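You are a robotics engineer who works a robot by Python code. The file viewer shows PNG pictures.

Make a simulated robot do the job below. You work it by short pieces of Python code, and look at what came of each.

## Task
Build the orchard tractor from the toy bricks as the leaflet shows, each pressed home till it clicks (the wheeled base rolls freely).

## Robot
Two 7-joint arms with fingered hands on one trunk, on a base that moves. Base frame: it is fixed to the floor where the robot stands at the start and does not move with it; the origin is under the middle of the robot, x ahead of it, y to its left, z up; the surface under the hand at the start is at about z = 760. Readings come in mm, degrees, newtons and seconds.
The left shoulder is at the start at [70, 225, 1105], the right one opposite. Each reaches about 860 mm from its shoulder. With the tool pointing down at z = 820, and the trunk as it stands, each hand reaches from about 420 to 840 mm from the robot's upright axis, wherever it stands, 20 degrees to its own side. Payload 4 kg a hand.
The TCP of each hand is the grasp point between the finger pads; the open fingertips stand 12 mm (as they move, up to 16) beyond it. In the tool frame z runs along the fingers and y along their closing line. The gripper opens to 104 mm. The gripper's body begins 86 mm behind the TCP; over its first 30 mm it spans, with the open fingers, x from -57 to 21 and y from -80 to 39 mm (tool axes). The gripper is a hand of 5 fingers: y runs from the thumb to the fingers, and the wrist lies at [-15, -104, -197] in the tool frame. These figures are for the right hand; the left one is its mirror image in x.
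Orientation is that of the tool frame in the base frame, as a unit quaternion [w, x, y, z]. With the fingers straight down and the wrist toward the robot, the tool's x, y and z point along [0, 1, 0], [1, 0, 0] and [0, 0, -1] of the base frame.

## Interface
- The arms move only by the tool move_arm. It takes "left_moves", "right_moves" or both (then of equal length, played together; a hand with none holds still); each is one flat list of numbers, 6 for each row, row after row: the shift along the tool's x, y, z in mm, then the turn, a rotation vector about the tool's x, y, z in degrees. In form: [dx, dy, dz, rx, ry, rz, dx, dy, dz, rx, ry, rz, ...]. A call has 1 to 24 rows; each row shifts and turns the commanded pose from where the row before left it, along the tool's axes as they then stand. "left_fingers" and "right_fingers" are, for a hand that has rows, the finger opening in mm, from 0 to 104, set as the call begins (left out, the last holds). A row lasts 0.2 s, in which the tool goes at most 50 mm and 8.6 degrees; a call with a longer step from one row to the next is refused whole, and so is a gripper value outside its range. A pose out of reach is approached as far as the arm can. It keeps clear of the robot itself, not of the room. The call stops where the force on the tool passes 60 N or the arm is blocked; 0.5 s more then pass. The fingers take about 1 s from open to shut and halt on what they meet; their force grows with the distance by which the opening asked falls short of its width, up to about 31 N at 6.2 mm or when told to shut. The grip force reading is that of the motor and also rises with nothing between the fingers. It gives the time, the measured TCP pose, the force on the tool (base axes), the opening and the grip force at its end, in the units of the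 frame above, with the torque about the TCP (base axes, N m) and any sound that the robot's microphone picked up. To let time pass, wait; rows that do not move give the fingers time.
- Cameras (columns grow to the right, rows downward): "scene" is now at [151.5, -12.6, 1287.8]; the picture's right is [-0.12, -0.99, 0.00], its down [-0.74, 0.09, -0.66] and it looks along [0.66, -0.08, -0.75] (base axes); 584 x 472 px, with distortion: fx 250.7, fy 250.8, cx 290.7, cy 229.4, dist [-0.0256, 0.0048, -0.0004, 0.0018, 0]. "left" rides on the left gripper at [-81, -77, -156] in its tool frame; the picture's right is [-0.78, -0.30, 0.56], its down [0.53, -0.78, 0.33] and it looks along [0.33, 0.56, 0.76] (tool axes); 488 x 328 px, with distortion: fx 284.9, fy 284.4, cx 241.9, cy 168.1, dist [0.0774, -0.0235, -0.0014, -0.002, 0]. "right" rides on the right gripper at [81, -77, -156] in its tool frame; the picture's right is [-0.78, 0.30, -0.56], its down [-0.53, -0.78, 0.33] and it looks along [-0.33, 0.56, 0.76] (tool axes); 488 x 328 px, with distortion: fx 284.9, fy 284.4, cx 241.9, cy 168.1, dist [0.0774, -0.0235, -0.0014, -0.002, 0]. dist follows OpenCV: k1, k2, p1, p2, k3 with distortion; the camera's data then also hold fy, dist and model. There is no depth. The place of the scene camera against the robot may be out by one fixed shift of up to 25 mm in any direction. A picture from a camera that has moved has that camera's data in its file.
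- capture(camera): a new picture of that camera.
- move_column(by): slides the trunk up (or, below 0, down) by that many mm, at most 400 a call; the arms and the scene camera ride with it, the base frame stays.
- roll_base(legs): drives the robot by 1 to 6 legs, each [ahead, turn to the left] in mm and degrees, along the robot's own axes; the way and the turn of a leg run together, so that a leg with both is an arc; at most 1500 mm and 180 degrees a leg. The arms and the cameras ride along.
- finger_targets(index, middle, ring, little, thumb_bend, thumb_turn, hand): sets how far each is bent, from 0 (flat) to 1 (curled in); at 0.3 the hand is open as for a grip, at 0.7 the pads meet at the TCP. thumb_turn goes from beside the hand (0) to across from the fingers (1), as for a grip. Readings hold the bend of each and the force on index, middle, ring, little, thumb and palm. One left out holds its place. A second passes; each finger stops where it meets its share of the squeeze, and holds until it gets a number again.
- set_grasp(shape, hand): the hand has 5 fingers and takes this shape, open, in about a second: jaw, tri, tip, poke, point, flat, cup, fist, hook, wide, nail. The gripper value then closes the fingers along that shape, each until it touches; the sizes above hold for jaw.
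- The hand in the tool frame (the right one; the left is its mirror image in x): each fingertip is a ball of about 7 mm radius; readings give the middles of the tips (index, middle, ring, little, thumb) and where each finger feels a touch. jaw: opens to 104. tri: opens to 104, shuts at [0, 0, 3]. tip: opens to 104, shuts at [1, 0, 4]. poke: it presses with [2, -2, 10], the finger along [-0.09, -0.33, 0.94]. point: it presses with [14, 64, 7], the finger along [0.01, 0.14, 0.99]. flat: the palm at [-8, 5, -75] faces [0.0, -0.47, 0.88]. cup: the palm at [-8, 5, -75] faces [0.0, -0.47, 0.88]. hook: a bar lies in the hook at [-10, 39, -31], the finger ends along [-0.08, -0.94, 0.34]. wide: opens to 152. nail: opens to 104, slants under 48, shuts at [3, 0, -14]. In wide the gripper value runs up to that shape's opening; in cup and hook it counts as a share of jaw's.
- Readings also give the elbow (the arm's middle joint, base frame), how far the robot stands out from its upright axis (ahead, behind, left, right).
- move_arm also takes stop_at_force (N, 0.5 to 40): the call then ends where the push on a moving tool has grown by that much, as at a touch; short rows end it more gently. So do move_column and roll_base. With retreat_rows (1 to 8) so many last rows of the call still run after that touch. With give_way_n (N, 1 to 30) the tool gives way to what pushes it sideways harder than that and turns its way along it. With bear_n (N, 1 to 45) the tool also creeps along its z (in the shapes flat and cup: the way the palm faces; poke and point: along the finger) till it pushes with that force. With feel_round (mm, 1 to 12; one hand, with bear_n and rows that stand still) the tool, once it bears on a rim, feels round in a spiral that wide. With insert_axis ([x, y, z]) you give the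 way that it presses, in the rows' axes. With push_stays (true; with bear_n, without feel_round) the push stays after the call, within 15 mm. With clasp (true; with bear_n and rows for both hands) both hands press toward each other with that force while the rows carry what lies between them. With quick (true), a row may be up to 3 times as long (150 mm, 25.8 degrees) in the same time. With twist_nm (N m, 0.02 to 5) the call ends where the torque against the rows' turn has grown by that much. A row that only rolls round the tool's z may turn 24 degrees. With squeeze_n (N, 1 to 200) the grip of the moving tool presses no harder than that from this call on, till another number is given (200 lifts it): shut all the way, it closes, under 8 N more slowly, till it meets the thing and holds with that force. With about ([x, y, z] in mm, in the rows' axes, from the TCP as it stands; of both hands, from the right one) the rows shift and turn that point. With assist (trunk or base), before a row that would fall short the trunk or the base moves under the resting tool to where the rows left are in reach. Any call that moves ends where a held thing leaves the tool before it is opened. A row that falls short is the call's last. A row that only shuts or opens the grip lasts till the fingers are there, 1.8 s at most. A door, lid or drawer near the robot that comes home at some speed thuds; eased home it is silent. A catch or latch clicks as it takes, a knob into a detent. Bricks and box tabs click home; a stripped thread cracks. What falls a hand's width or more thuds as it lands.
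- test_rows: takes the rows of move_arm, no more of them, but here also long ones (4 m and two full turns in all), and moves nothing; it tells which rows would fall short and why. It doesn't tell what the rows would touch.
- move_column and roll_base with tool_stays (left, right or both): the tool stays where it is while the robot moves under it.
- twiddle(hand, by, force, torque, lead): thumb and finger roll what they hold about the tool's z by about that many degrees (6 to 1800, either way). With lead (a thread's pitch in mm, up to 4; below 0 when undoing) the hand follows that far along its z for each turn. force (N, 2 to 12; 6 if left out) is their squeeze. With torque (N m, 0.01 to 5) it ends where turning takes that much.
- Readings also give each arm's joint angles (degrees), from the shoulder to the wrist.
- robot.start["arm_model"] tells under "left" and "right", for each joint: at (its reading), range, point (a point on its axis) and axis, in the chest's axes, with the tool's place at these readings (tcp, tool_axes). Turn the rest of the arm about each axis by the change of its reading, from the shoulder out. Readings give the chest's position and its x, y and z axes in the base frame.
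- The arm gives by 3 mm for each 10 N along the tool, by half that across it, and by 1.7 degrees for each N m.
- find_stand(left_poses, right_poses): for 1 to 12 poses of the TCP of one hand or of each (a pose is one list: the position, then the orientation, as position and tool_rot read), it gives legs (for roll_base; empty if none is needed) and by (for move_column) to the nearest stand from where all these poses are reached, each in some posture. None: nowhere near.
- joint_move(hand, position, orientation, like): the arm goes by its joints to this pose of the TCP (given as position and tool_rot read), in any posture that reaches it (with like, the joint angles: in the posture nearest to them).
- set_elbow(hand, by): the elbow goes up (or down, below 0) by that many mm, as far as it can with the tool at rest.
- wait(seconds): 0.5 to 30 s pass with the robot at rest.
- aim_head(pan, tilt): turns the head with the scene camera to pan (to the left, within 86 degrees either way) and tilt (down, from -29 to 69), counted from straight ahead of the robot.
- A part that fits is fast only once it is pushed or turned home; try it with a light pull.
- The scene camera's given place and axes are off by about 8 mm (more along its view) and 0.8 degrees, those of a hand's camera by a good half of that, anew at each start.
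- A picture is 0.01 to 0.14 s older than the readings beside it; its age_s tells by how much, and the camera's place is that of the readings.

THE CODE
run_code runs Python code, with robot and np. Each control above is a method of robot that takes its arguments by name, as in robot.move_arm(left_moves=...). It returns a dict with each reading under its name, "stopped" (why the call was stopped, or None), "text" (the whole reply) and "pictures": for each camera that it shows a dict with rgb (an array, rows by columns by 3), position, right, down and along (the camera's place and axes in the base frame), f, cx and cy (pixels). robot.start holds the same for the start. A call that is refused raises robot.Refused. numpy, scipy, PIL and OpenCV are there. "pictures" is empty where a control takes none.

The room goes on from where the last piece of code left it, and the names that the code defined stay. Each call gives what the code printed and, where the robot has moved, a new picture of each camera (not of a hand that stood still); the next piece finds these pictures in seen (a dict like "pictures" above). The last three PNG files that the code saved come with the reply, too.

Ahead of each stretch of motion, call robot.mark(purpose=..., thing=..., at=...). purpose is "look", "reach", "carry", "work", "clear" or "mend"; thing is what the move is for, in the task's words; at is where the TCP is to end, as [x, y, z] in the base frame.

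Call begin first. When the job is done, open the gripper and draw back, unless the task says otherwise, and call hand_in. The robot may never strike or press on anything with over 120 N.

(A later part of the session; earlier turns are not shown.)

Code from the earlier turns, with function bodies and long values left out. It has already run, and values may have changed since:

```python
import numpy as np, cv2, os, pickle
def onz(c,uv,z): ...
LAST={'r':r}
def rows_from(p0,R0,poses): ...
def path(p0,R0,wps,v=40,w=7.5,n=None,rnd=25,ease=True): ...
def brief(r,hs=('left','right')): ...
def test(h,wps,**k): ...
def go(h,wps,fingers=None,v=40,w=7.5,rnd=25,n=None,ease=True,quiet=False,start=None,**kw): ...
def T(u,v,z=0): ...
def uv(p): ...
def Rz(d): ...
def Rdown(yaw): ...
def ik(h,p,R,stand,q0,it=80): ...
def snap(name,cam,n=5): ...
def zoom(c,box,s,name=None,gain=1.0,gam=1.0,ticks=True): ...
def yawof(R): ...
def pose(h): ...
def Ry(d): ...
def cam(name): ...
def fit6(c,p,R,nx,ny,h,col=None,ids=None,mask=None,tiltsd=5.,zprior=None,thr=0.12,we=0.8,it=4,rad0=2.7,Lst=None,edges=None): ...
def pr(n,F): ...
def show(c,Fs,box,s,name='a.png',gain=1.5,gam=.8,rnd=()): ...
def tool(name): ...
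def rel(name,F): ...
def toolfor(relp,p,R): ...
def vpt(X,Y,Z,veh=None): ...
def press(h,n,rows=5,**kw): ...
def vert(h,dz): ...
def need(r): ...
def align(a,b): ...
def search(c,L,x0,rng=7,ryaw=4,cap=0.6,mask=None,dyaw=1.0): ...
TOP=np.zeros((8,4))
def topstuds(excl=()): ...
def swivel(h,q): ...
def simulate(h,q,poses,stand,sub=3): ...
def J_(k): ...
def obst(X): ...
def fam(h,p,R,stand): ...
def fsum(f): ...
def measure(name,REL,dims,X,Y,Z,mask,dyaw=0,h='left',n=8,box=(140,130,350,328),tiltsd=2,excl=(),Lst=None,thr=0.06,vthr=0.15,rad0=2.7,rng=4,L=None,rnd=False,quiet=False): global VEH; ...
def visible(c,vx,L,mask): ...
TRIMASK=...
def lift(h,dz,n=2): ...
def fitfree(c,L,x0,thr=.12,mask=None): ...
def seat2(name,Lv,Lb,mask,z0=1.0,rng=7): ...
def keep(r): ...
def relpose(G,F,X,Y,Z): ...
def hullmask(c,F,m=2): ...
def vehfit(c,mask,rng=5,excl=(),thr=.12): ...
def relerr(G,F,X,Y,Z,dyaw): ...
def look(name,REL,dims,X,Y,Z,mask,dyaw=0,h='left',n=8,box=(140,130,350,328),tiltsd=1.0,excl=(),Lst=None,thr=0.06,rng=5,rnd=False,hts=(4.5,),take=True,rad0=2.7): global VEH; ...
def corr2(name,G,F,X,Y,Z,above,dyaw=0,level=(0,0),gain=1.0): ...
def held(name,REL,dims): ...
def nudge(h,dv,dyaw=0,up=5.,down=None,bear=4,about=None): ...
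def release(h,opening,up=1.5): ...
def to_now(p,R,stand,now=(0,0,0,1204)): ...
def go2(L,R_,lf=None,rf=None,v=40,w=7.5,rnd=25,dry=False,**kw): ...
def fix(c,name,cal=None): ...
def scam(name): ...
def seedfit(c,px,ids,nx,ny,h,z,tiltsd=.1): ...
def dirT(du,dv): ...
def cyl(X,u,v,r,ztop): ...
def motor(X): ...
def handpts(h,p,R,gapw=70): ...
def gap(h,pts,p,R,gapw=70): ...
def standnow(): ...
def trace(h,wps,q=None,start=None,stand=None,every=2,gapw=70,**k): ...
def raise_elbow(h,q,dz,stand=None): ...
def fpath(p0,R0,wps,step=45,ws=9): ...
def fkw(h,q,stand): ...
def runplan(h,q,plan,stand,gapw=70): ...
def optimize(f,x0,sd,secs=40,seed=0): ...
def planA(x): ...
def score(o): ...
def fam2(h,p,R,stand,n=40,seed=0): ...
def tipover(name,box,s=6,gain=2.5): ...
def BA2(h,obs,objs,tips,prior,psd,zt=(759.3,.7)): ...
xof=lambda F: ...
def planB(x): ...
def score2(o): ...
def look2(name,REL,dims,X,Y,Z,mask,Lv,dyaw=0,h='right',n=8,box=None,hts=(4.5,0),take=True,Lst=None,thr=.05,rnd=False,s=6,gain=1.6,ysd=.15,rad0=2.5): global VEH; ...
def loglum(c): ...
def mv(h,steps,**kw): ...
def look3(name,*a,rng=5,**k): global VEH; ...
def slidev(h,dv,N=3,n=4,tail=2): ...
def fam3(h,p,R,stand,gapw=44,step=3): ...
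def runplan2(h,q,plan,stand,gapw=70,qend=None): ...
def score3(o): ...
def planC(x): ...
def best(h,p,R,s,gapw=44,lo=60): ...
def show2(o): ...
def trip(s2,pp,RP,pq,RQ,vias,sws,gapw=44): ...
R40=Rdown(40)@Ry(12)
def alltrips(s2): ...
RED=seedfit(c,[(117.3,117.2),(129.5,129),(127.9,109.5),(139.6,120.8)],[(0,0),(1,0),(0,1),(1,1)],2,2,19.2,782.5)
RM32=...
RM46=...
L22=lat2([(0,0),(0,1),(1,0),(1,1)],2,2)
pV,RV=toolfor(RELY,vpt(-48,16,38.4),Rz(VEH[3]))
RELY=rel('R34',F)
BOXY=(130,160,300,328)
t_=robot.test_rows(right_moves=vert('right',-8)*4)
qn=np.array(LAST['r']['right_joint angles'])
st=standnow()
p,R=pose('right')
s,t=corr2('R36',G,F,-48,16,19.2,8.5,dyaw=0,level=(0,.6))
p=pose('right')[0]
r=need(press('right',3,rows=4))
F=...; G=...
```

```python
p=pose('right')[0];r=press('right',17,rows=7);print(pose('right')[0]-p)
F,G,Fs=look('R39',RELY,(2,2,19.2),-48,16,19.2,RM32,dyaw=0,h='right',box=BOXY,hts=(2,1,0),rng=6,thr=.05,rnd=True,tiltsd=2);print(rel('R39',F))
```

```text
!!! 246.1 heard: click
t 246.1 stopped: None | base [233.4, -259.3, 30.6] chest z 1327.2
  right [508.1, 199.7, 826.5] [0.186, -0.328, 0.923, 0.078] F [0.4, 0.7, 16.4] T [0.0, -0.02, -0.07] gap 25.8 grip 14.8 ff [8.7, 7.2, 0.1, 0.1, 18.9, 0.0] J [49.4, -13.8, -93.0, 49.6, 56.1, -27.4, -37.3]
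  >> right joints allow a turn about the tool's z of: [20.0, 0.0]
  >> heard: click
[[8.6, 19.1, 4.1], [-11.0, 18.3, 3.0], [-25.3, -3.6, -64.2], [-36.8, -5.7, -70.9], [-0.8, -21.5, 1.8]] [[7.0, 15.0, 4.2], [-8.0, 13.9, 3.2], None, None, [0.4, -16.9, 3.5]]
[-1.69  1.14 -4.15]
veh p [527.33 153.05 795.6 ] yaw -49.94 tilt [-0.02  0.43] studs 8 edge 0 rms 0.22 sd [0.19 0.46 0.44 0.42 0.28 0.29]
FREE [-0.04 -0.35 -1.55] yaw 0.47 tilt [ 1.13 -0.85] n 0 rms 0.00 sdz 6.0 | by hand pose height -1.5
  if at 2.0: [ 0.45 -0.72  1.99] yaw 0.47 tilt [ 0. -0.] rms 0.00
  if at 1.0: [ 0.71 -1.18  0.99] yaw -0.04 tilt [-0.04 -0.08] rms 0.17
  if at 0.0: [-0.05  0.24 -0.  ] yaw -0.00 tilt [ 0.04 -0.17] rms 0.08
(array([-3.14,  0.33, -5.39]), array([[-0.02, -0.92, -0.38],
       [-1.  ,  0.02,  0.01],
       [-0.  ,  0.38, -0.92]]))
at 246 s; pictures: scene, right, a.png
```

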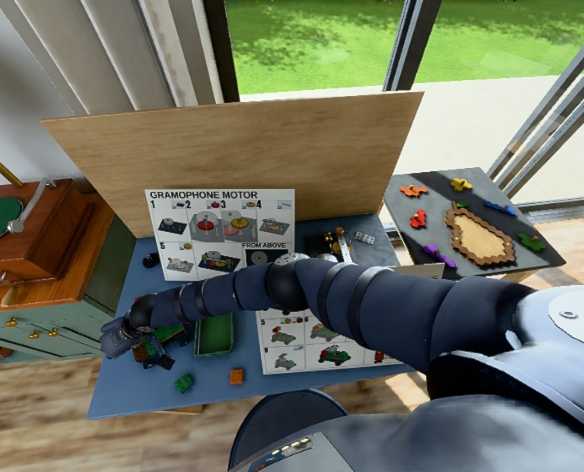

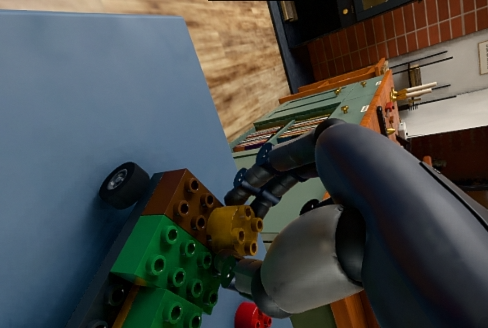

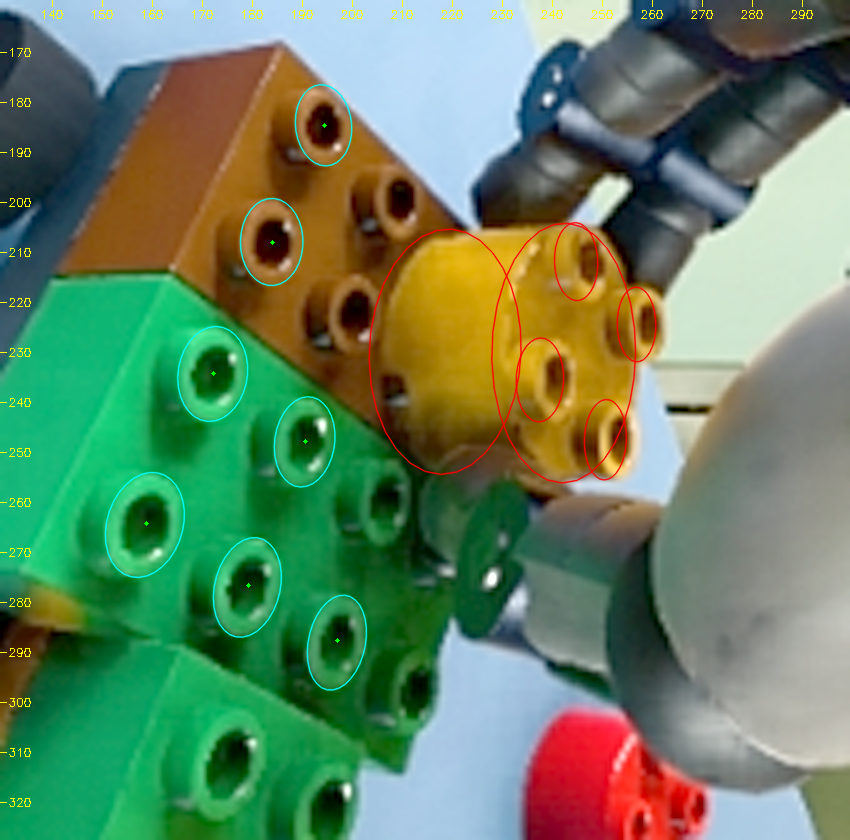

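```python
TOP[0:2,2:4]=38.4
p,R=pose('right')
robot.mark(purpose='clear',thing='yellow round 2x2 brick',at=[float(k) for k in p+[0,0,35]])
release('right',44)
lift('right',34,n=2)
c=snap('R40','right',8);c=cam('R40');G=vehfit(c,RM46,rng=7,thr=.06);pr('veh',G);VEH=np.r_[G['p'][:2],795.0,G['yaw']]
st=standnow();qn=np.array(LAST['r']['right_joint angles']);ql=np.array(LAST['r']['left_joint angles'])
xg2=np.r_[T(863.9,243,783),9.2];Rg2=Rdown(99.2)@Ry(12);pg2=np.r_[xg2[:2],774.5]-Rg2@[0,0,4]
for dz in(0,45):
    s2=(st[0],st[1],st[2],st[3]+dz)
    pl=[(T(390,310,1040),Rdown(112)@Ry(-10)),(T(770,390,1050),Rdown(100)@Ry(8)),(T(875,285,920),Rg2),(pg2+[0,0,42],Rg2),(pg2,Rg2)]
    o=runplan2('right',qn,pl,s2,44);print(dz,show2(o),-swivel('right',o[4]))
    pl=[(pg2+[0,0,42],Rg2),(T(875,285,920),Rg2),(T(770,390,1050),Rdown(90)@Ry(12)),(T(330,300,1030),R40),(vpt(-16,0,80),R40),(vpt(-16,0,37),R40)]
    o=runplan2('right',o[4],pl,s2,44);print('   back',show2(o),-swivel('right',o[4]))
print(pose('left'),ql)
for yw in(18.25,-71.75):
    Rr=Rdown(yw);pr_=np.r_[RED['p'][:2],778.5]
    qq=trace('left',[(pr_+[-40,0,150],Rr),(pr_+[0,0,45],Rr),(pr_,Rr),(pr_+[0,0,90],Rr),(vpt(-48,-16,80),Rdown(-49.7)),(vpt(-48,-16,38),Rdown(-49.7))],every=4,gapw=44)
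```

```text
t 247.4 stopped: None | base [233.4, -259.3, 30.6] chest z 1327.4
  right [509.1, 197.6, 827.2] [0.184, -0.328, 0.924, 0.074] F [1.6, 1.2, 0.9] T [0.0, -0.03, 0.0] gap 26.1 grip 12.3 ff [6.7, 4.9, 0.1, 0.0, 10.1, 0.0] J [49.7, -13.0, -92.8, 51.1, 55.3, -28.5, -36.2]
  >> right joints allow a turn about the tool's z of: [20.0, -10.0]
[[8.2, 18.2, 3.8], [-9.1, 18.5, 3.7], [-25.3, -3.6, -64.2], [-36.8, -5.7, -70.9], [0.7, -21.8, 3.0]] [[6.3, 15.0, 4.4], [-6.9, 14.1, 3.2], None, None, [0.5, -16.2, 3.5]]
t 249.3 stopped: None | base [233.4, -259.3, 30.6] chest z 1327.5
  right [509.5, 197.7, 829.5] [0.184, -0.328, 0.924, 0.073] F [-1.8, -0.1, -0.3] T [-0.04, 0.03, 0.03] gap 43.8 grip 0.0 ff [0.0, 0.0, 0.1, 0.0, 0.1, 0.1] J [49.8, -13.0, -92.7, 51.3, 55.2, -28.7, -36.0]
  >> right joints allow a turn about the tool's z of: [20.0, -10.0]
veh p [529.68 150.44 795.53] yaw -49.86 tilt [-0.19  0.24] studs 18 edge 0 rms 0.24 sd [0.15 0.29 0.34 0.26 0.24 0.16]
0 ([31, 63, -1, 0], [28, 67, -76, 55, 143, -60, -113], 10) 124.5786031160051
   back ([40, 56, -1, 0], [46, -10, -93, 64, 11, -59, 90], 18) 59.74222554925026
45 ([53, 63, 4, 0], [26, 57, -73, 40, 143, -64, -118], 14) 121.85206185114323
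   back ([60, 56, 4, 0], [41, -13, -92, 54, 6, -52, 89], 20) 55.440819775552924
(array([ 437.11,  247.9 , 1123.73]), array([[-0.72,  0.7 , -0.  ],
       [ 0.7 ,  0.72, -0.  ],
       [ 0.  , -0.  , -1.  ]])) [  15.7   36.4    7.9  137.    30.8 -115.    31.4]
0 [  46.  110. 1109.] q [  14   36    6  135   30 -111   30] e 0 sw 32 elbow [  48. -189. 1074.] (428, 358, 656)
4 [ 57. 205. 985.] q [ 13  31  -7 112  27 -81  13] e 0 sw 34 elbow [  75. -184. 1054.] (360, 220, 561)
8 [ 69. 277. 849.] q [ 19  22 -16  81  27 -57  -2] e 0 sw 31 elbow [ 109. -136. 1043.] (255, 93, 476)
12 [ 75. 275. 869.] q [ 19  24 -17  84  31 -60  -6] e 0 sw 33 elbow [  98. -137. 1048.] (267, 100, 487)
16 [ 99. 208. 872.] q [ 14  35 -19  91  58 -62 -35] e 0 sw 46 elbow [  57. -186. 1067.] (314, 150, 488)
20 [122. 141. 874.] q [ 11  42 -21  94  75 -71 -63] e 0 sw 54 elbow [  33. -211. 1086.] (338, 210, 478)
22 [126. 131. 833.] q [ 11  40 -24  88  76 -70 -72] e 0 sw 55 elbow [  43. -210. 1077.] (320, 197, 470)
min gaps (arm, hand, motor) [228  69 459] max err 0.3
0 [  45.  103. 1119.] q [  14   36    8  136   33 -112   28] e 0 sw 32 elbow [  44. -190. 1077.] (438, 368, 666)
4 [  50.  141. 1069.] q [ 11  37   8 123  48 -93   0] e 0 sw 35 elbow [  45. -208. 1075.] (440, 315, 619)
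8 [  54.  179. 1019.] q [ 17  38   0 105  63 -87 -32] e 0 sw 37 elbow [  37. -181. 1084.] (394, 258, 577)
12 [ 59. 216. 970.] q [ 30  34 -12  81  72 -92 -67] e 0 sw 37 elbow [  39. -116. 1099.] (313, 203, 543)
16 [ 65. 258. 899.] q [  47   24  -25   45   70  -95 -102] e 0 sw 37 elbow [  68.  -26. 1131.] (226, 134, 513)
20 [ 71. 287. 837.] q [  55   15  -28   17   68  -85 -117] e 9 sw 35 elbow [ 115.   53. 1189.] (206, 81, 492)
24 [117. 157. 874.] q [ 15  34 -16  87  71 -83 -73] e 0 sw 43 elbow [  60. -178. 1065.] (317, 196, 478)
26 [126. 131. 833.] q [  8  33 -14  88  70 -76 -74] e 0 sw 45 elbow [  73. -210. 1054.] (320, 197, 470)
min gaps (arm, hand, motor) [197  63 470] max err 24.4
at 250 s; pictures: scene, right
```

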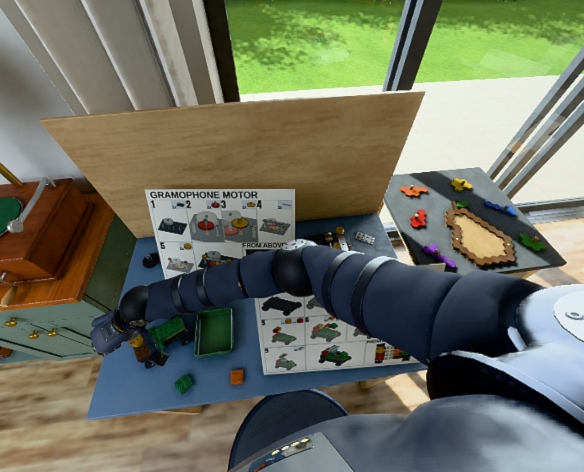

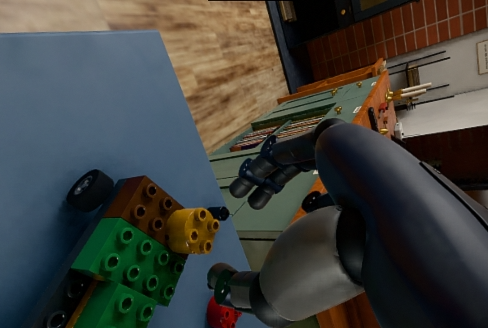

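```python
Rr=Rdown(18.25);pr_=np.r_[RED['p'][:2],777.5]
plR=[(T(390,310,1040),Rdown(112)@Ry(-10)),(T(770,400,1050),Rdown(100)@Ry(8)),(T(875,285,920),Rg2),(pg2+[0,0,45],Rg2)]
plL=[(pr_+[-45,0,170],Rr),(pr_+[0,0,45],Rr)]
print(len(path(*pose('right'),plR,46,7.5,None,25)));qq=trace('right',plR,every=3,gapw=44,v=46)
go2(plL,plR,v=46,dry=True);
```

```text
24
0 [128. 168. 875.] q [ 53  -7 -90  65  51 -36 -28] e 0 sw 65 elbow [ 553.  158. 1133.] (32, 147, 420)
3 [234. 225. 942.] q [ 59  14 -85  88  56 -46 -21] e 0 sw 70 elbow [ 659.  211. 1160.] (64, 86, 369)
6 [ 339.  283. 1008.] q [ 64  31 -79 100  70 -52 -23] e 0 sw 75 elbow [ 755.  226. 1205.] (134, 89, 305)
9 [ 461.  327. 1042.] q [ 65  49 -73 103  88 -56 -35] e 0 sw 78 elbow [ 848.  201. 1236.] (158, 106, 253)
12 [ 594.  358. 1045.] q [ 62  64 -68  96 106 -62 -53] e 0 sw 83 elbow [ 916.  155. 1257.] (113, 65, 229)
15 [ 728.  390. 1049.] q [ 61  70 -65  78 118 -76 -69] e 0 sw 86 elbow [ 940.  132. 1271.] (67, 74, 215)
18 [822. 343. 986.] q [ 50  77 -67  72 127 -75 -84] e 0 sw 99 elbow [ 968.   94. 1276.] (104, 111, 167)
21 [871. 271. 886.] q [  35   79  -73   69  138  -65 -101] e 0 sw 117 elbow [ 977.   73. 1265.] (127, 78, 117)
23 [864. 244. 823.] q [  29   74  -75   66  142  -59 -108] e 0 sw 123 elbow [ 968.   76. 1236.] (86, 59, 93)
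min gaps (arm, hand, motor) [32 59 93] max err 0.3
every row is in reach
left fingertips at the last pose, as now bent (base frame): [[672.0, 270.0, 819.0], [667.0, 287.0, 819.0], [611.0, 286.0, 878.0], [607.0, 296.0, 885.0], [581.0, 250.0, 820.0]]
right fingertips at the last pose, as now bent (base frame): [[747.0, -490.0, 823.0], [764.0, -487.0, 820.0], [797.0, -518.0, 874.0], [809.0, -517.0, 879.0], [765.0, -547.0, 823.0]]
at 250 s; pictures: scene
```

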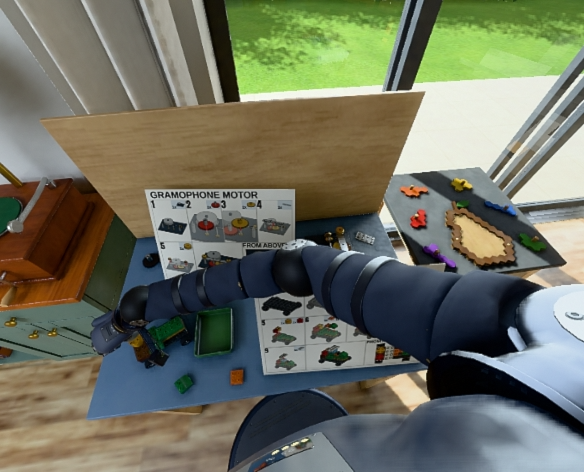

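```python
robot.mark(purpose='reach',thing='red round 2x2 brick (left hand), green 2x2 brick (right hand)',at=[float(k) for k in pr_])
r=need(go2(plL,plR,lf=46,v=46))
c=snap('R41','right',8);c=cam('R41')
x_,sc=search(c,L22,xg2,rng=7,ryaw=8,mask=RM46);G2=fit6(c,x_[:3],Rz(x_[3]),2,2,19.2,tiltsd=.1,zprior=(782.5,1),thr=.04,mask=RM46);pr('g2',G2);print(uv(G2['p']),sc)
show(c,[G2],(120,150,300,328),4,'a.png',gain=2,gam=.7)
c=snap('L50','left',8);c=cam('L50')
x_,sc=search(c,L22,xof(RED),rng=6,ryaw=6);R1=fit6(c,x_[:3],Rz(x_[3]),2,2,19.2,tiltsd=.1,zprior=(782.4,1),thr=.04);pr('red',R1);print(sc)
show(c,[R1],(190,150,370,328),4,'b.png',gain=1.5,gam=.7,rnd=(0,));
```

```text
t 255.4 stopped: None | base [233.4, -259.3, 30.6] chest z 1325.6
  left [626.0, 263.3, 824.0] [0.001, 0.587, 0.81, -0.002] F [0.2, 1.1, 0.4] T [0.03, 0.05, -0.01] gap 46.3 grip 0.0 ff [0.0, 0.0, 0.0, 0.0, 0.0, 0.0] J [20.9, 23.6, -21.7, 75.3, 28.3, -51.3, 0.9]
  right [760.7, -517.3, 825.3] [-0.104, -0.08, 0.991, -0.007] F [0.4, 0.1, 0.4] T [0.01, 0.01, 0.02] gap 43.8 grip 0.2 ff [0.0, 0.1, 0.0, 0.0, 0.1, 0.1] J [29.0, 74.6, -74.4, 66.1, 141.3, -59.6, -107.3]
  >> left joints allow a turn about the tool's z of: [80.0, -120.0]
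  >> right joints allow a turn about the tool's z of: [50.0, -100.0]
g2 p [ 759.52 -518.26  782.58] yaw 11.27 tilt [-0.  0.] studs 4 edge 0 rms 0.07 sd [0.18 0.34 0.88 0.1  0.1  0.52]
[864.19 242.86 782.58] 2.4
red p [625.37 266.11 783.16] yaw -72.01 tilt [-0.   -0.01] studs 4 edge 0 rms 0.19 sd [0.33 0.65 1.23 0.1  0.1  0.62]
2.2526717
at 255 s; pictures: scene, right, left, a.png, b.png
```

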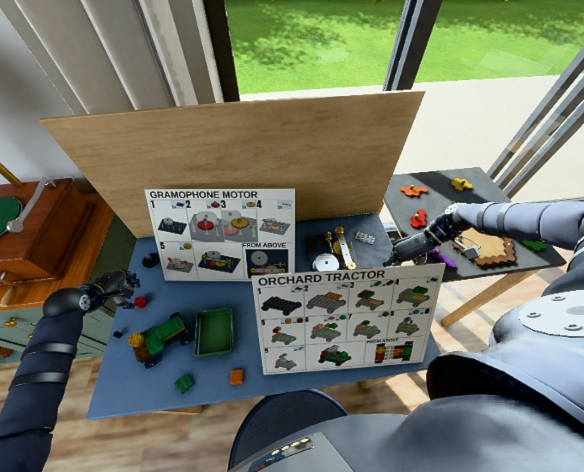

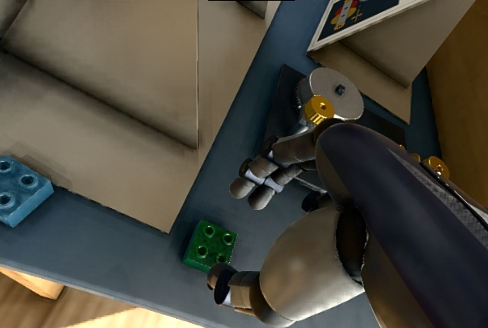

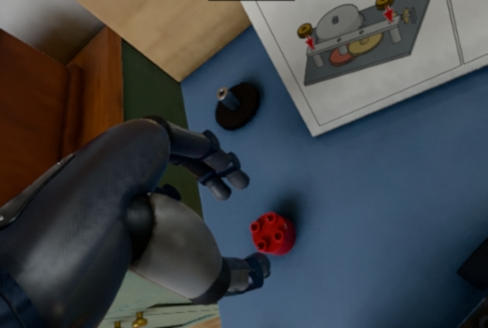

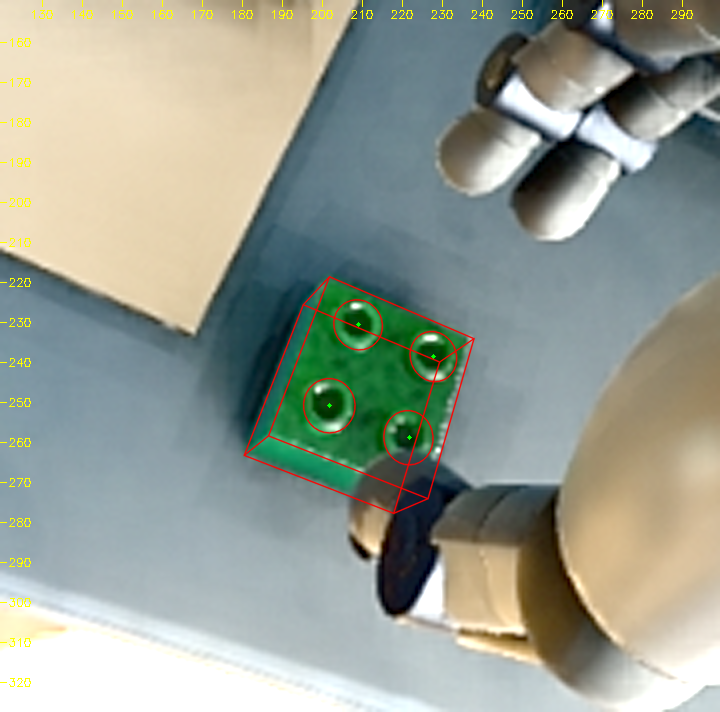

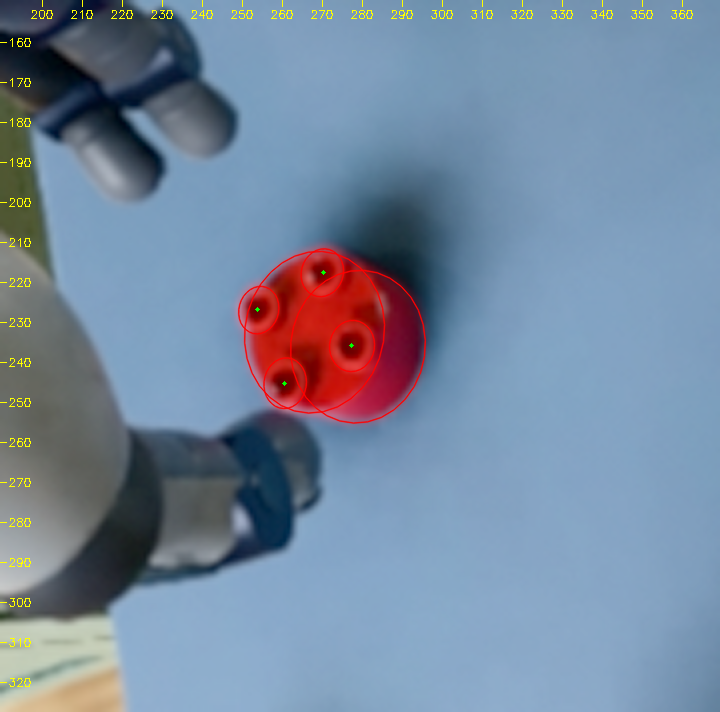

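```python
c=cam('R41');zoom(c,(0,130,120,260),7,'a.png',gain=2,gam=.7)
for ro in(3,6,9):
    R_=Rdown(101.3)@Ry(ro);p_=np.r_[G2['p'][:2],779];RQ=Rdown(40.1)@Ry(ro)
    pl=[(p_,R_),(p_+[0,0,42],R_),(T(875,285,920),R_),(T(770,400,1050),Rdown(90)@Ry(10)),(T(550,350,1040),Rdown(68)@Ry(10)),(T(330,300,1030),Rdown(45)@Ry(10)),(vpt(-16,0,80),RQ),(vpt(-16,0,38),RQ),(vpt(-16,0,30),RQ)]
    print(ro);test('right',pl);o=runplan2('right',np.array(LAST['r']['right_joint angles']),pl,standnow(),32);print(show2(o))
```

```text
3
right hand would fall short: row 8, 9 (row 8: the arm would meet the robot's body; short by 22.0 mm and 0.0 degrees; the last pose is in reach with the trunk moved by -50.0 mm; with assist the robot looks for a place from which the rows are in reach)
right fingertips at the last pose, as now bent (base frame): [[535.0, 188.0, 818.0], [546.0, 175.0, 817.0], [531.0, 138.0, 875.0], [537.0, 128.0, 882.0], [495.0, 144.0, 818.0]]
([49, 53, -6, 0], [45, -16, -93, 58, 10, -65, 84], 14)
6
every row is in reach
right fingertips at the last pose, as now bent (base frame): [[535.0, 188.0, 818.0], [546.0, 175.0, 816.0], [533.0, 135.0, 874.0], [539.0, 126.0, 879.0], [495.0, 144.0, 818.0]]
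([47, 53, -4, 0], [45, -14, -93, 60, 10, -63, 86], 14)
9
every row is in reach
right fingertips at the last pose, as now bent (base frame): [[535.0, 188.0, 819.0], [546.0, 175.0, 816.0], [535.0, 133.0, 872.0], [542.0, 124.0, 877.0], [495.0, 144.0, 818.0]]
([44, 53, -2, 0], [45, -12, -93, 62, 10, -61, 87], 14)
at 255 s; pictures: scene, a.png
```

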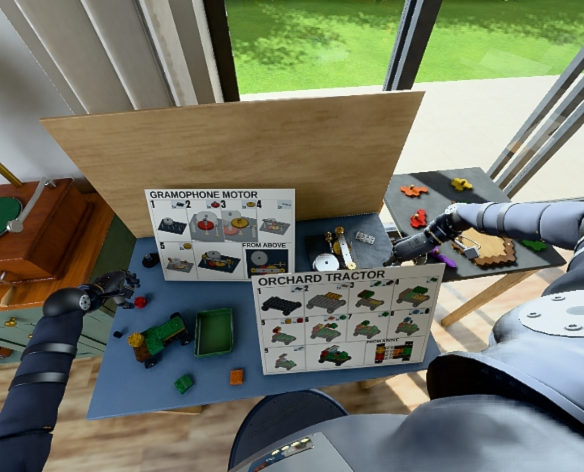

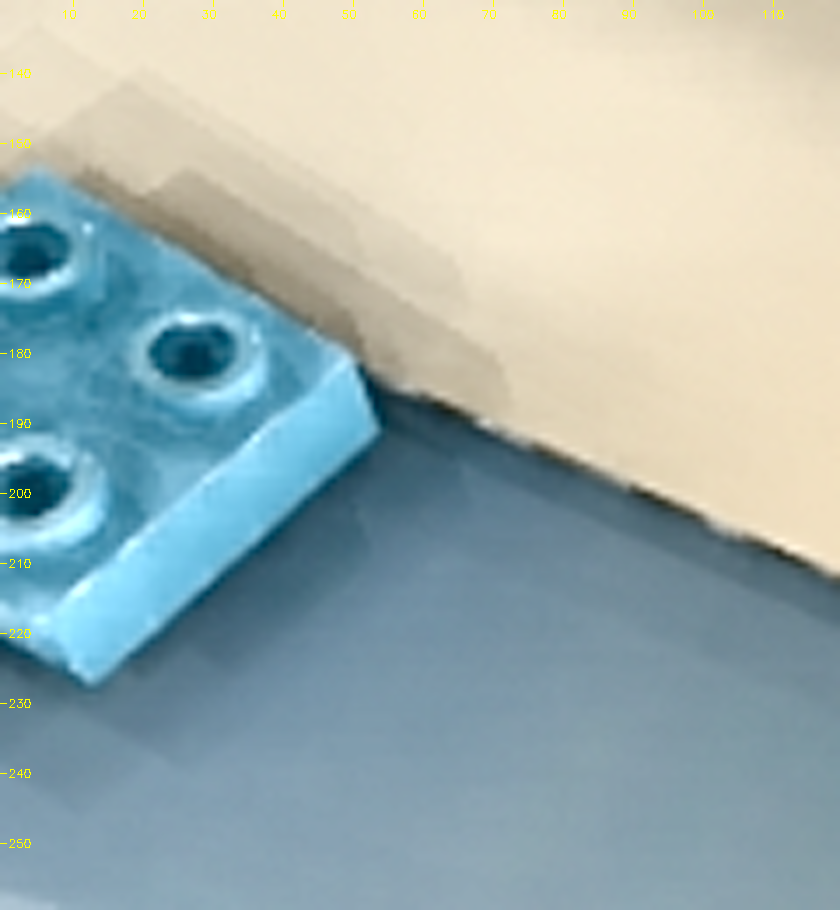

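```python
BL=seedfit(c,[(3.5,165.5),(27.5,180),(3.5,199.5)],[(0,1),(1,1),(1,0)],2,2,19.2,782.5) if False else None
X3=onz(c,[(3.5,165.5),(27.5,180),(3.5,199.5)],782.5);print([uv(k).round(1) for k in X3],[uv(k).round(1) for k in onz(c,[(55,184.5),(119,212),(167.5,233)],762)])
Rg2=Rdown(G2['yaw']+90)@Ry(7.5);pg2=np.r_[G2['p'][:2],776.2]-Rg2@[0,0,4]
Rr=Rdown(R1['yaw']+90);pr_=np.r_[R1['p'][:2],778.8]
r=need(go2([(pr_+[0,0,20],Rr),(pr_,Rr)],[(pg2+[0,0,20],Rg2),(pg2,Rg2)],v=14,rnd=8))
print(pose('left')[0]-pr_,pose('right')[0]-pg2)
c=snap('R42','right',8);c=cam('R42');G2b=fit6(c,G2['p'],G2['R'],2,2,19.2,tiltsd=.1,zprior=(782.5,2),thr=.04,mask=RM46);pr('g2',G2b)
p,R=tool('R42');print([((p+R@t-G2b['p'])@Rz(G2['yaw']+90)).round(1) for t in np.array(r['right_fingertips'])[[0,1,4]]])
show(c,[G2b],(150,150,300,328),4,'a.png',gain=2,gam=.7)
c=snap('L51','left',8);c=cam('L51');R2=fit6(c,R1['p'],R1['R'],2,2,19.2,tiltsd=.1,zprior=(782.5,2),thr=.04);pr('red',R2)
p,R=tool('L51');print([((p+R@t-R2['p'])@Rz(R1['yaw']+90)).round(1) for t in np.array(r['left_fingertips'])[[0,1,4]]])
show(c,[R2],(170,150,320,328),4,'b.png',gain=1.5,gam=.7,rnd=(0,));
```

```text
[array([863.5,  99.2, 782.5]), array([866.9, 114.8, 782.5]), array([882.6, 111.4, 782.5])] [array([856.8, 122.7, 762. ]), array([859.8, 169.4, 762. ]), array([862.2, 208.6, 762. ])]
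t 256.8 stopped: None | base [233.4, -259.3, 30.6] chest z 1325.6
  left [625.5, 269.0, 776.4] [-0.002, 0.586, 0.81, 0.001] F [-0.1, -0.3, -0.7] T [0.01, 0.03, 0.02] gap 46.3 grip 0.1 ff [0.1, 0.1, 0.1, 0.1, 0.1, 0.0] J [22.0, 21.3, -22.9, 64.9, 29.1, -43.0, -3.0]
  right [760.9, -519.2, 780.4] [-0.064, -0.099, 0.993, -0.009] F [0.1, 1.3, 0.3] T [0.02, -0.01, 0.0] gap 43.8 grip 0.1 ff [0.1, 0.0, 0.0, 0.0, 0.0, 0.1] J [24.8, 69.8, -72.9, 60.5, 142.5, -56.1, -115.9]
  >> left joints allow a turn about the tool's z of: [60.0, -110.0]
  >> right joints allow a turn about the tool's z of: [70.0, -90.0]
[ 0.01  2.49 -2.66] [ 0.79 -2.11  1.12]
g2 p [ 759.85 -518.8   782.42] yaw 10.82 tilt [0. 0.] studs 4 edge 0 rms 0.11 sd [0.34 0.58 1.14 0.1  0.1  0.46]
[array([26.9,  7.9, -3.6]), array([27.3, -9.4, -6.5]), array([-31.5,  -0.4,  -3.9])]
red p [623.93 264.25 784.47] yaw -71.74 tilt [ 0.01 -0.01] studs 4 edge 0 rms 0.15 sd [0.4  0.81 1.21 0.1  0.1  0.57]
[array([ 33.1,  -5.5, -12.1]), array([ 32.4,  12.7, -12.4]), array([-28.3,   2.6, -12. ])]
at 257 s; pictures: scene, right, left, a.png, b.png
```

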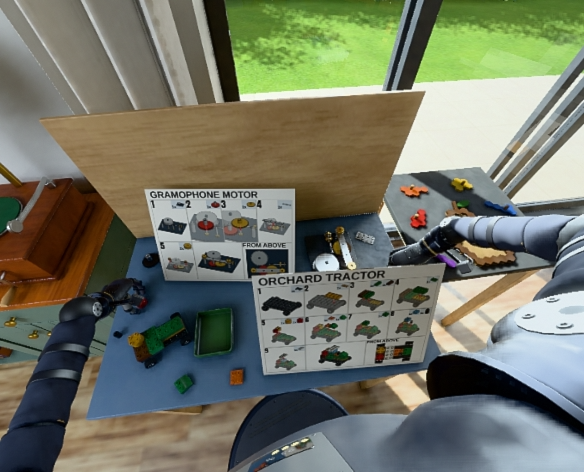

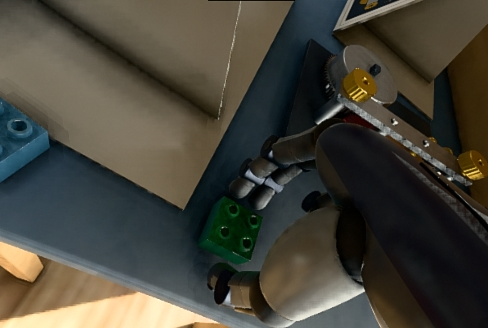

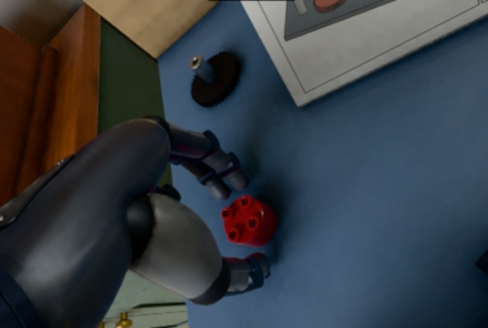

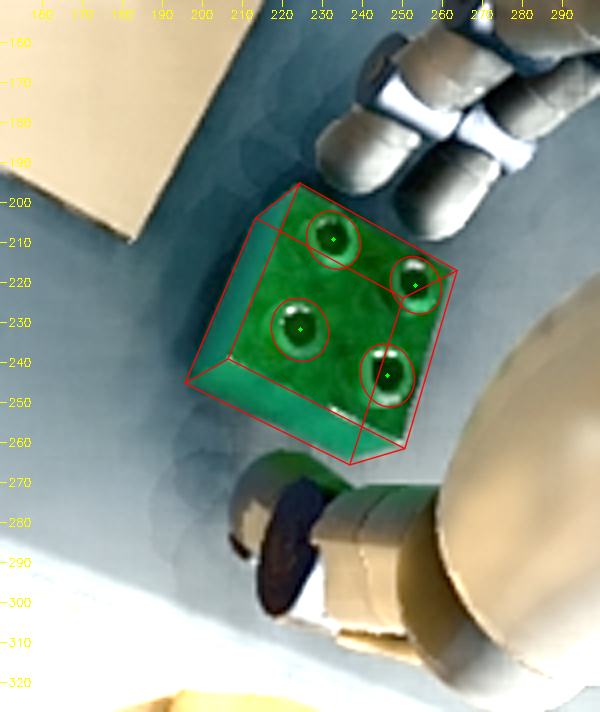

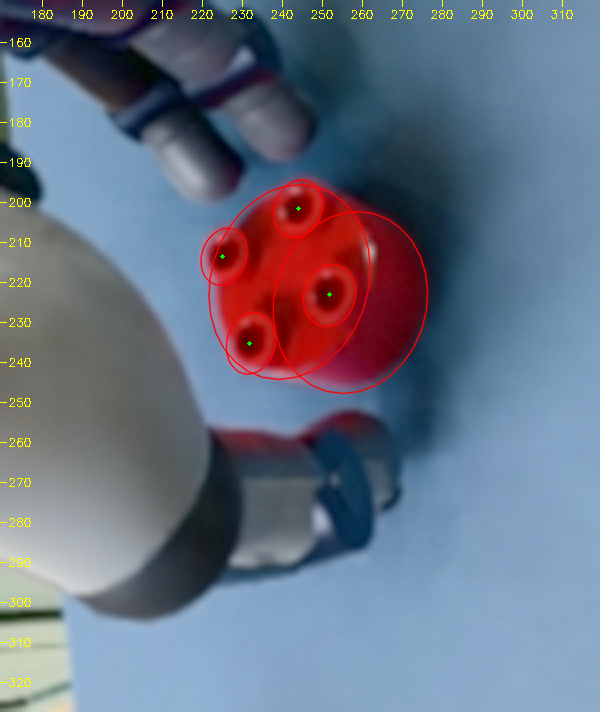

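```python
pl_,Rl=pose('left');pr2,Rr2=pose('right')
r=need(keep(robot.move_arm(left_moves=rows_from(pl_,Rl,[(pl_+[0,0,2.8]+Rz(18)@[-1.2,-2.8,0],Rl)]),right_moves=rows_from(pr2,Rr2,[(pr2+[0,0,-2.4]+Rz(101)@[1.2,.5,0],Rr2)]))))
print(pose('left')[0],pose('right')[0])
r=need(keep(robot.move_arm(left_moves=[0]*6,right_moves=[0]*6,left_fingers=15,right_fingers=15,squeeze_n=20)));brief(r)
for h in('left','right'):print(r[h+'_fingertips'],r.get(h+'_touch'))
c=snap('R43','right',8);c=cam('R43');x_,sc=search(c,L22,xof(G2b),rng=4,ryaw=4,mask=RM32);G2c=fit6(c,x_[:3],Rz(x_[3]),2,2,19.2,tiltsd=2,zprior=(782.5,2),thr=.04,mask=RM32);pr('g2',G2c);print(rel('R43',G2c))
show(c,[G2c],(150,150,300,328),4,'a.png',gain=2,gam=.7)
c=snap('L52','left',8);c=cam('L52');x_,sc=search(c,L22,xof(R2),rng=4,ryaw=6);R3=fit6(c,x_[:3],Rz(x_[3]),2,2,19.2,tiltsd=2,zprior=(783,2),thr=.04);pr('red',R3);print(rel('L52',R3))
show(c,[R3],(170,150,320,328),4,'b.png',gain=1.5,gam=.7,rnd=(0,));
```

```text
[623.67 265.57 780.15] [ 759.33 -518.18  778.82]
t 258.7 stopped: None | base [233.4, -259.3, 30.6] chest z 1325.5
  left [623.3, 266.3, 780.1] [-0.003, 0.587, 0.81, 0.003] F [0.7, 0.1, -0.1] T [-0.02, 0.01, 0.0] gap 27.7 grip 14.3 ff [7.2, 5.0, 0.0, 0.0, 12.0, 0.0] J [21.4, 21.5, -22.7, 66.5, 28.5, -43.8, -2.2]
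  right [759.3, -519.2, 779.0] [-0.065, -0.099, 0.993, -0.01] F [0.2, 0.2, -0.2] T [0.02, -0.03, 0.0] gap 25.2 grip 19.4 ff [9.8, 9.7, 0.0, 0.0, 19.6, 0.1] J [24.7, 69.5, -72.9, 60.6, 142.3, -55.7, -115.8]
  >> left joints allow a turn about the tool's z of: [60.0, -110.0]
  >> right joints allow a turn about the tool's z of: [70.0, -90.0]
[[-9.1, 19.8, 4.1], [7.7, 19.5, 3.0], [24.6, -6.5, -61.0], [35.6, -7.5, -67.6], [-1.2, -19.7, 2.1]] [[-8.8, 16.6, 3.9], [6.2, 15.0, 3.4], None, None, [-1.3, -14.7, 1.4]]
[[9.0, 19.2, 3.6], [-9.3, 20.4, 3.8], [-24.7, -6.5, -60.8], [-36.0, -7.1, -67.8], [-0.1, -21.5, 3.1]] [[8.2, 15.3, 4.3], [-9.2, 15.1, 3.5], None, None, [-0.3, -16.3, 3.8]]
g2 p [ 759.9  -519.15  782.98] yaw 10.80 tilt [-0.84  1.09] studs 4 edge 0 rms 0.05 sd [0.35 0.61 1.18 1.19 1.2  0.52]
(array([ 0.34, -0.61, -3.81]), array([[-0.99, -0.01,  0.14],
       [-0.01,  1.  ,  0.02],
       [-0.14,  0.01, -0.99]]))
red p [624.59 264.28 784.85] yaw -73.43 tilt [ 1.71 -1.56] studs 4 edge 0 rms 0.18 sd [0.64 1.22 1.79 1.32 1.45 0.81]
(array([-1.7 ,  0.28, -4.69]), array([[-1.  , -0.03, -0.03],
       [-0.03,  1.  ,  0.02],
       [ 0.03,  0.02, -1.  ]]))
at 259 s; pictures: scene, right, left, a.png, b.png
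```

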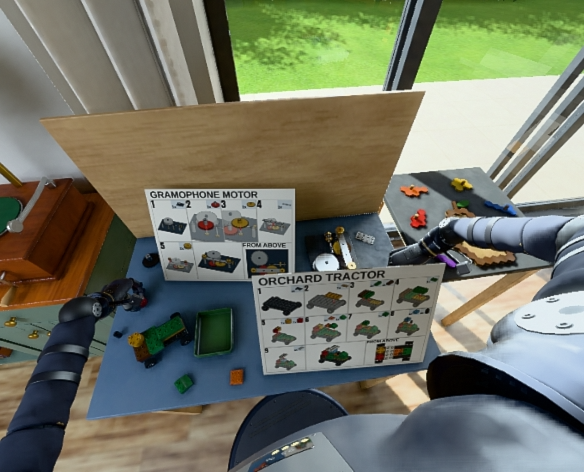

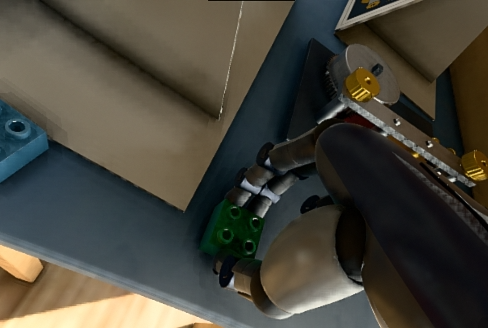

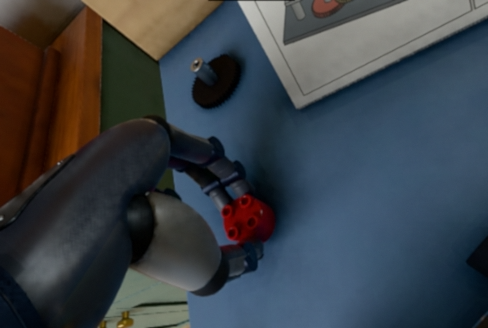

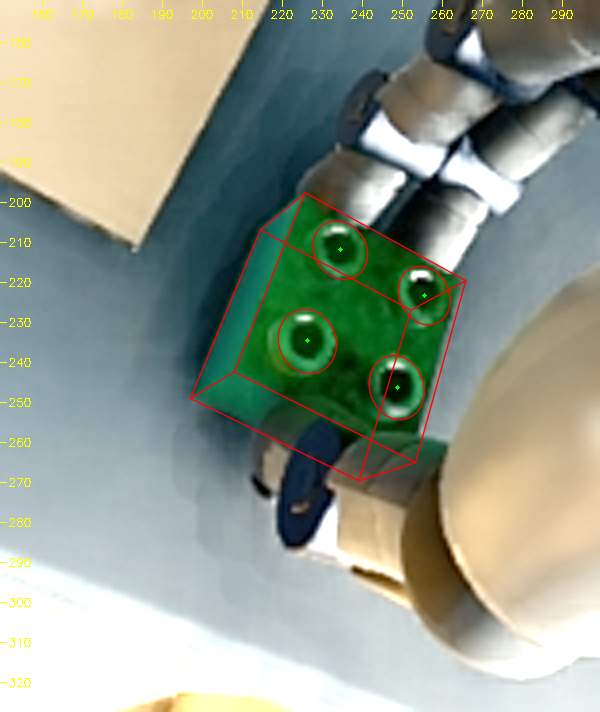

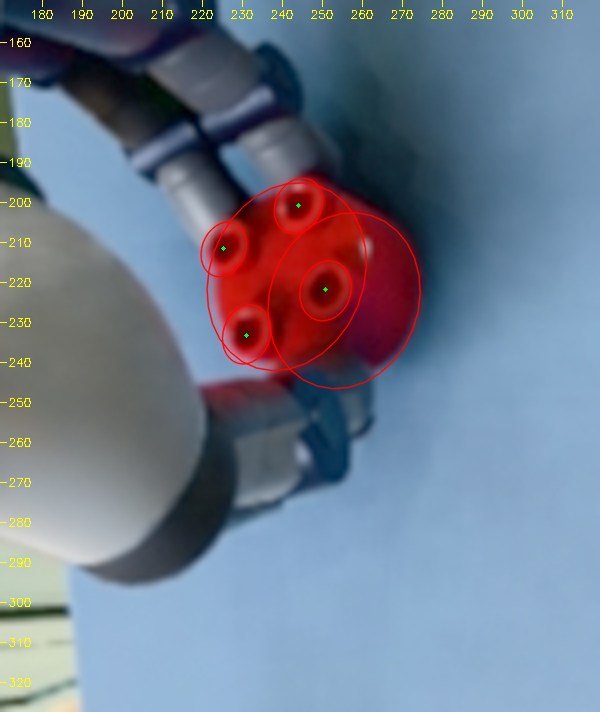

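```python
R3=fit6(c,x_[:3],Rz(x_[3]),2,2,19.2,tiltsd=.7,zprior=(783.7,1),thr=.04);RELR=rel('L52',R3);print(RELR)
c=cam('R43');G2c=fit6(c,G2c['p'],Rz(G2c['yaw']),2,2,19.2,tiltsd=.5,zprior=(783,1),thr=.04,mask=RM32);RELG2=rel('R43',G2c)
pV,RV=toolfor(RELR,vpt(-48,-16,38.4),Rz(VEH[3]-90));p,R=pose('left');print(pV,yawof(RV))
robot.mark(purpose='carry',thing='red round 2x2 brick',at=[float(k) for k in pV])
wps=[(p+[0,0,85],R),(pV+[15,25,62],RV),(pV+[0,0,36],RV)];trace('left',wps,every=0,gapw=32)
r=need(go('left',wps,v=35,rnd=15))
BOXL=(170,120,380,328)
F,G,Fs=look('L53',RELR,(2,2,19.2),-48,-16,19.2,TRIMASK,dyaw=-90,h='left',box=BOXL,hts=(),rng=6,thr=.04,rnd=True,tiltsd=1.5,excl=[(a,b) for a in(0,1) for b in(2,3)]);print(rel('L53',F))
```

```text
(array([-1.49,  0.43, -4.35]), array([[-1.  , -0.04, -0.01],
       [-0.04,  1.  ,  0.  ],
       [ 0.01,  0.  , -1.  ]]))
[487.31 178.11 829.04] -47.71842102730188
min gaps (arm, hand, motor) [225  71 457] max err 0.2
t 262.0 stopped: None | base [233.4, -259.3, 30.6] chest z 1325.6
  left [485.9, 176.3, 861.2] [0.003, 0.933, 0.359, -0.002] F [-0.5, -0.7, 0.7] T [0.04, -0.04, -0.02] gap 25.8 grip 13.9 ff [7.5, 5.7, 0.0, 0.0, 12.4, 0.0] J [12.0, 45.3, -26.4, 93.8, 79.3, -67.5, -65.3]
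  >> left joints allow a turn about the tool's z of: [140.0, -150.0]
veh p [527.99 151.42 795.05] yaw -48.30 tilt [ 0.01 -0.09] studs 5 edge 0 rms 0.14 sd [1.56 0.55 1.69 0.36 0.37 0.59]
FREE [-1.25 -1.09 34.1 ] yaw -1.01 tilt [ 0.98 -1.33] n 4 rms 0.19 sdz 1.9 | by hand pose height 31.8
(array([-3.27, -1.24, -6.65]), array([[-1.  , -0.02, -0.03],
       [-0.03,  1.  ,  0.02],
       [ 0.03,  0.02, -1.  ]]))
at 262 s; pictures: scene, left, a.png
```

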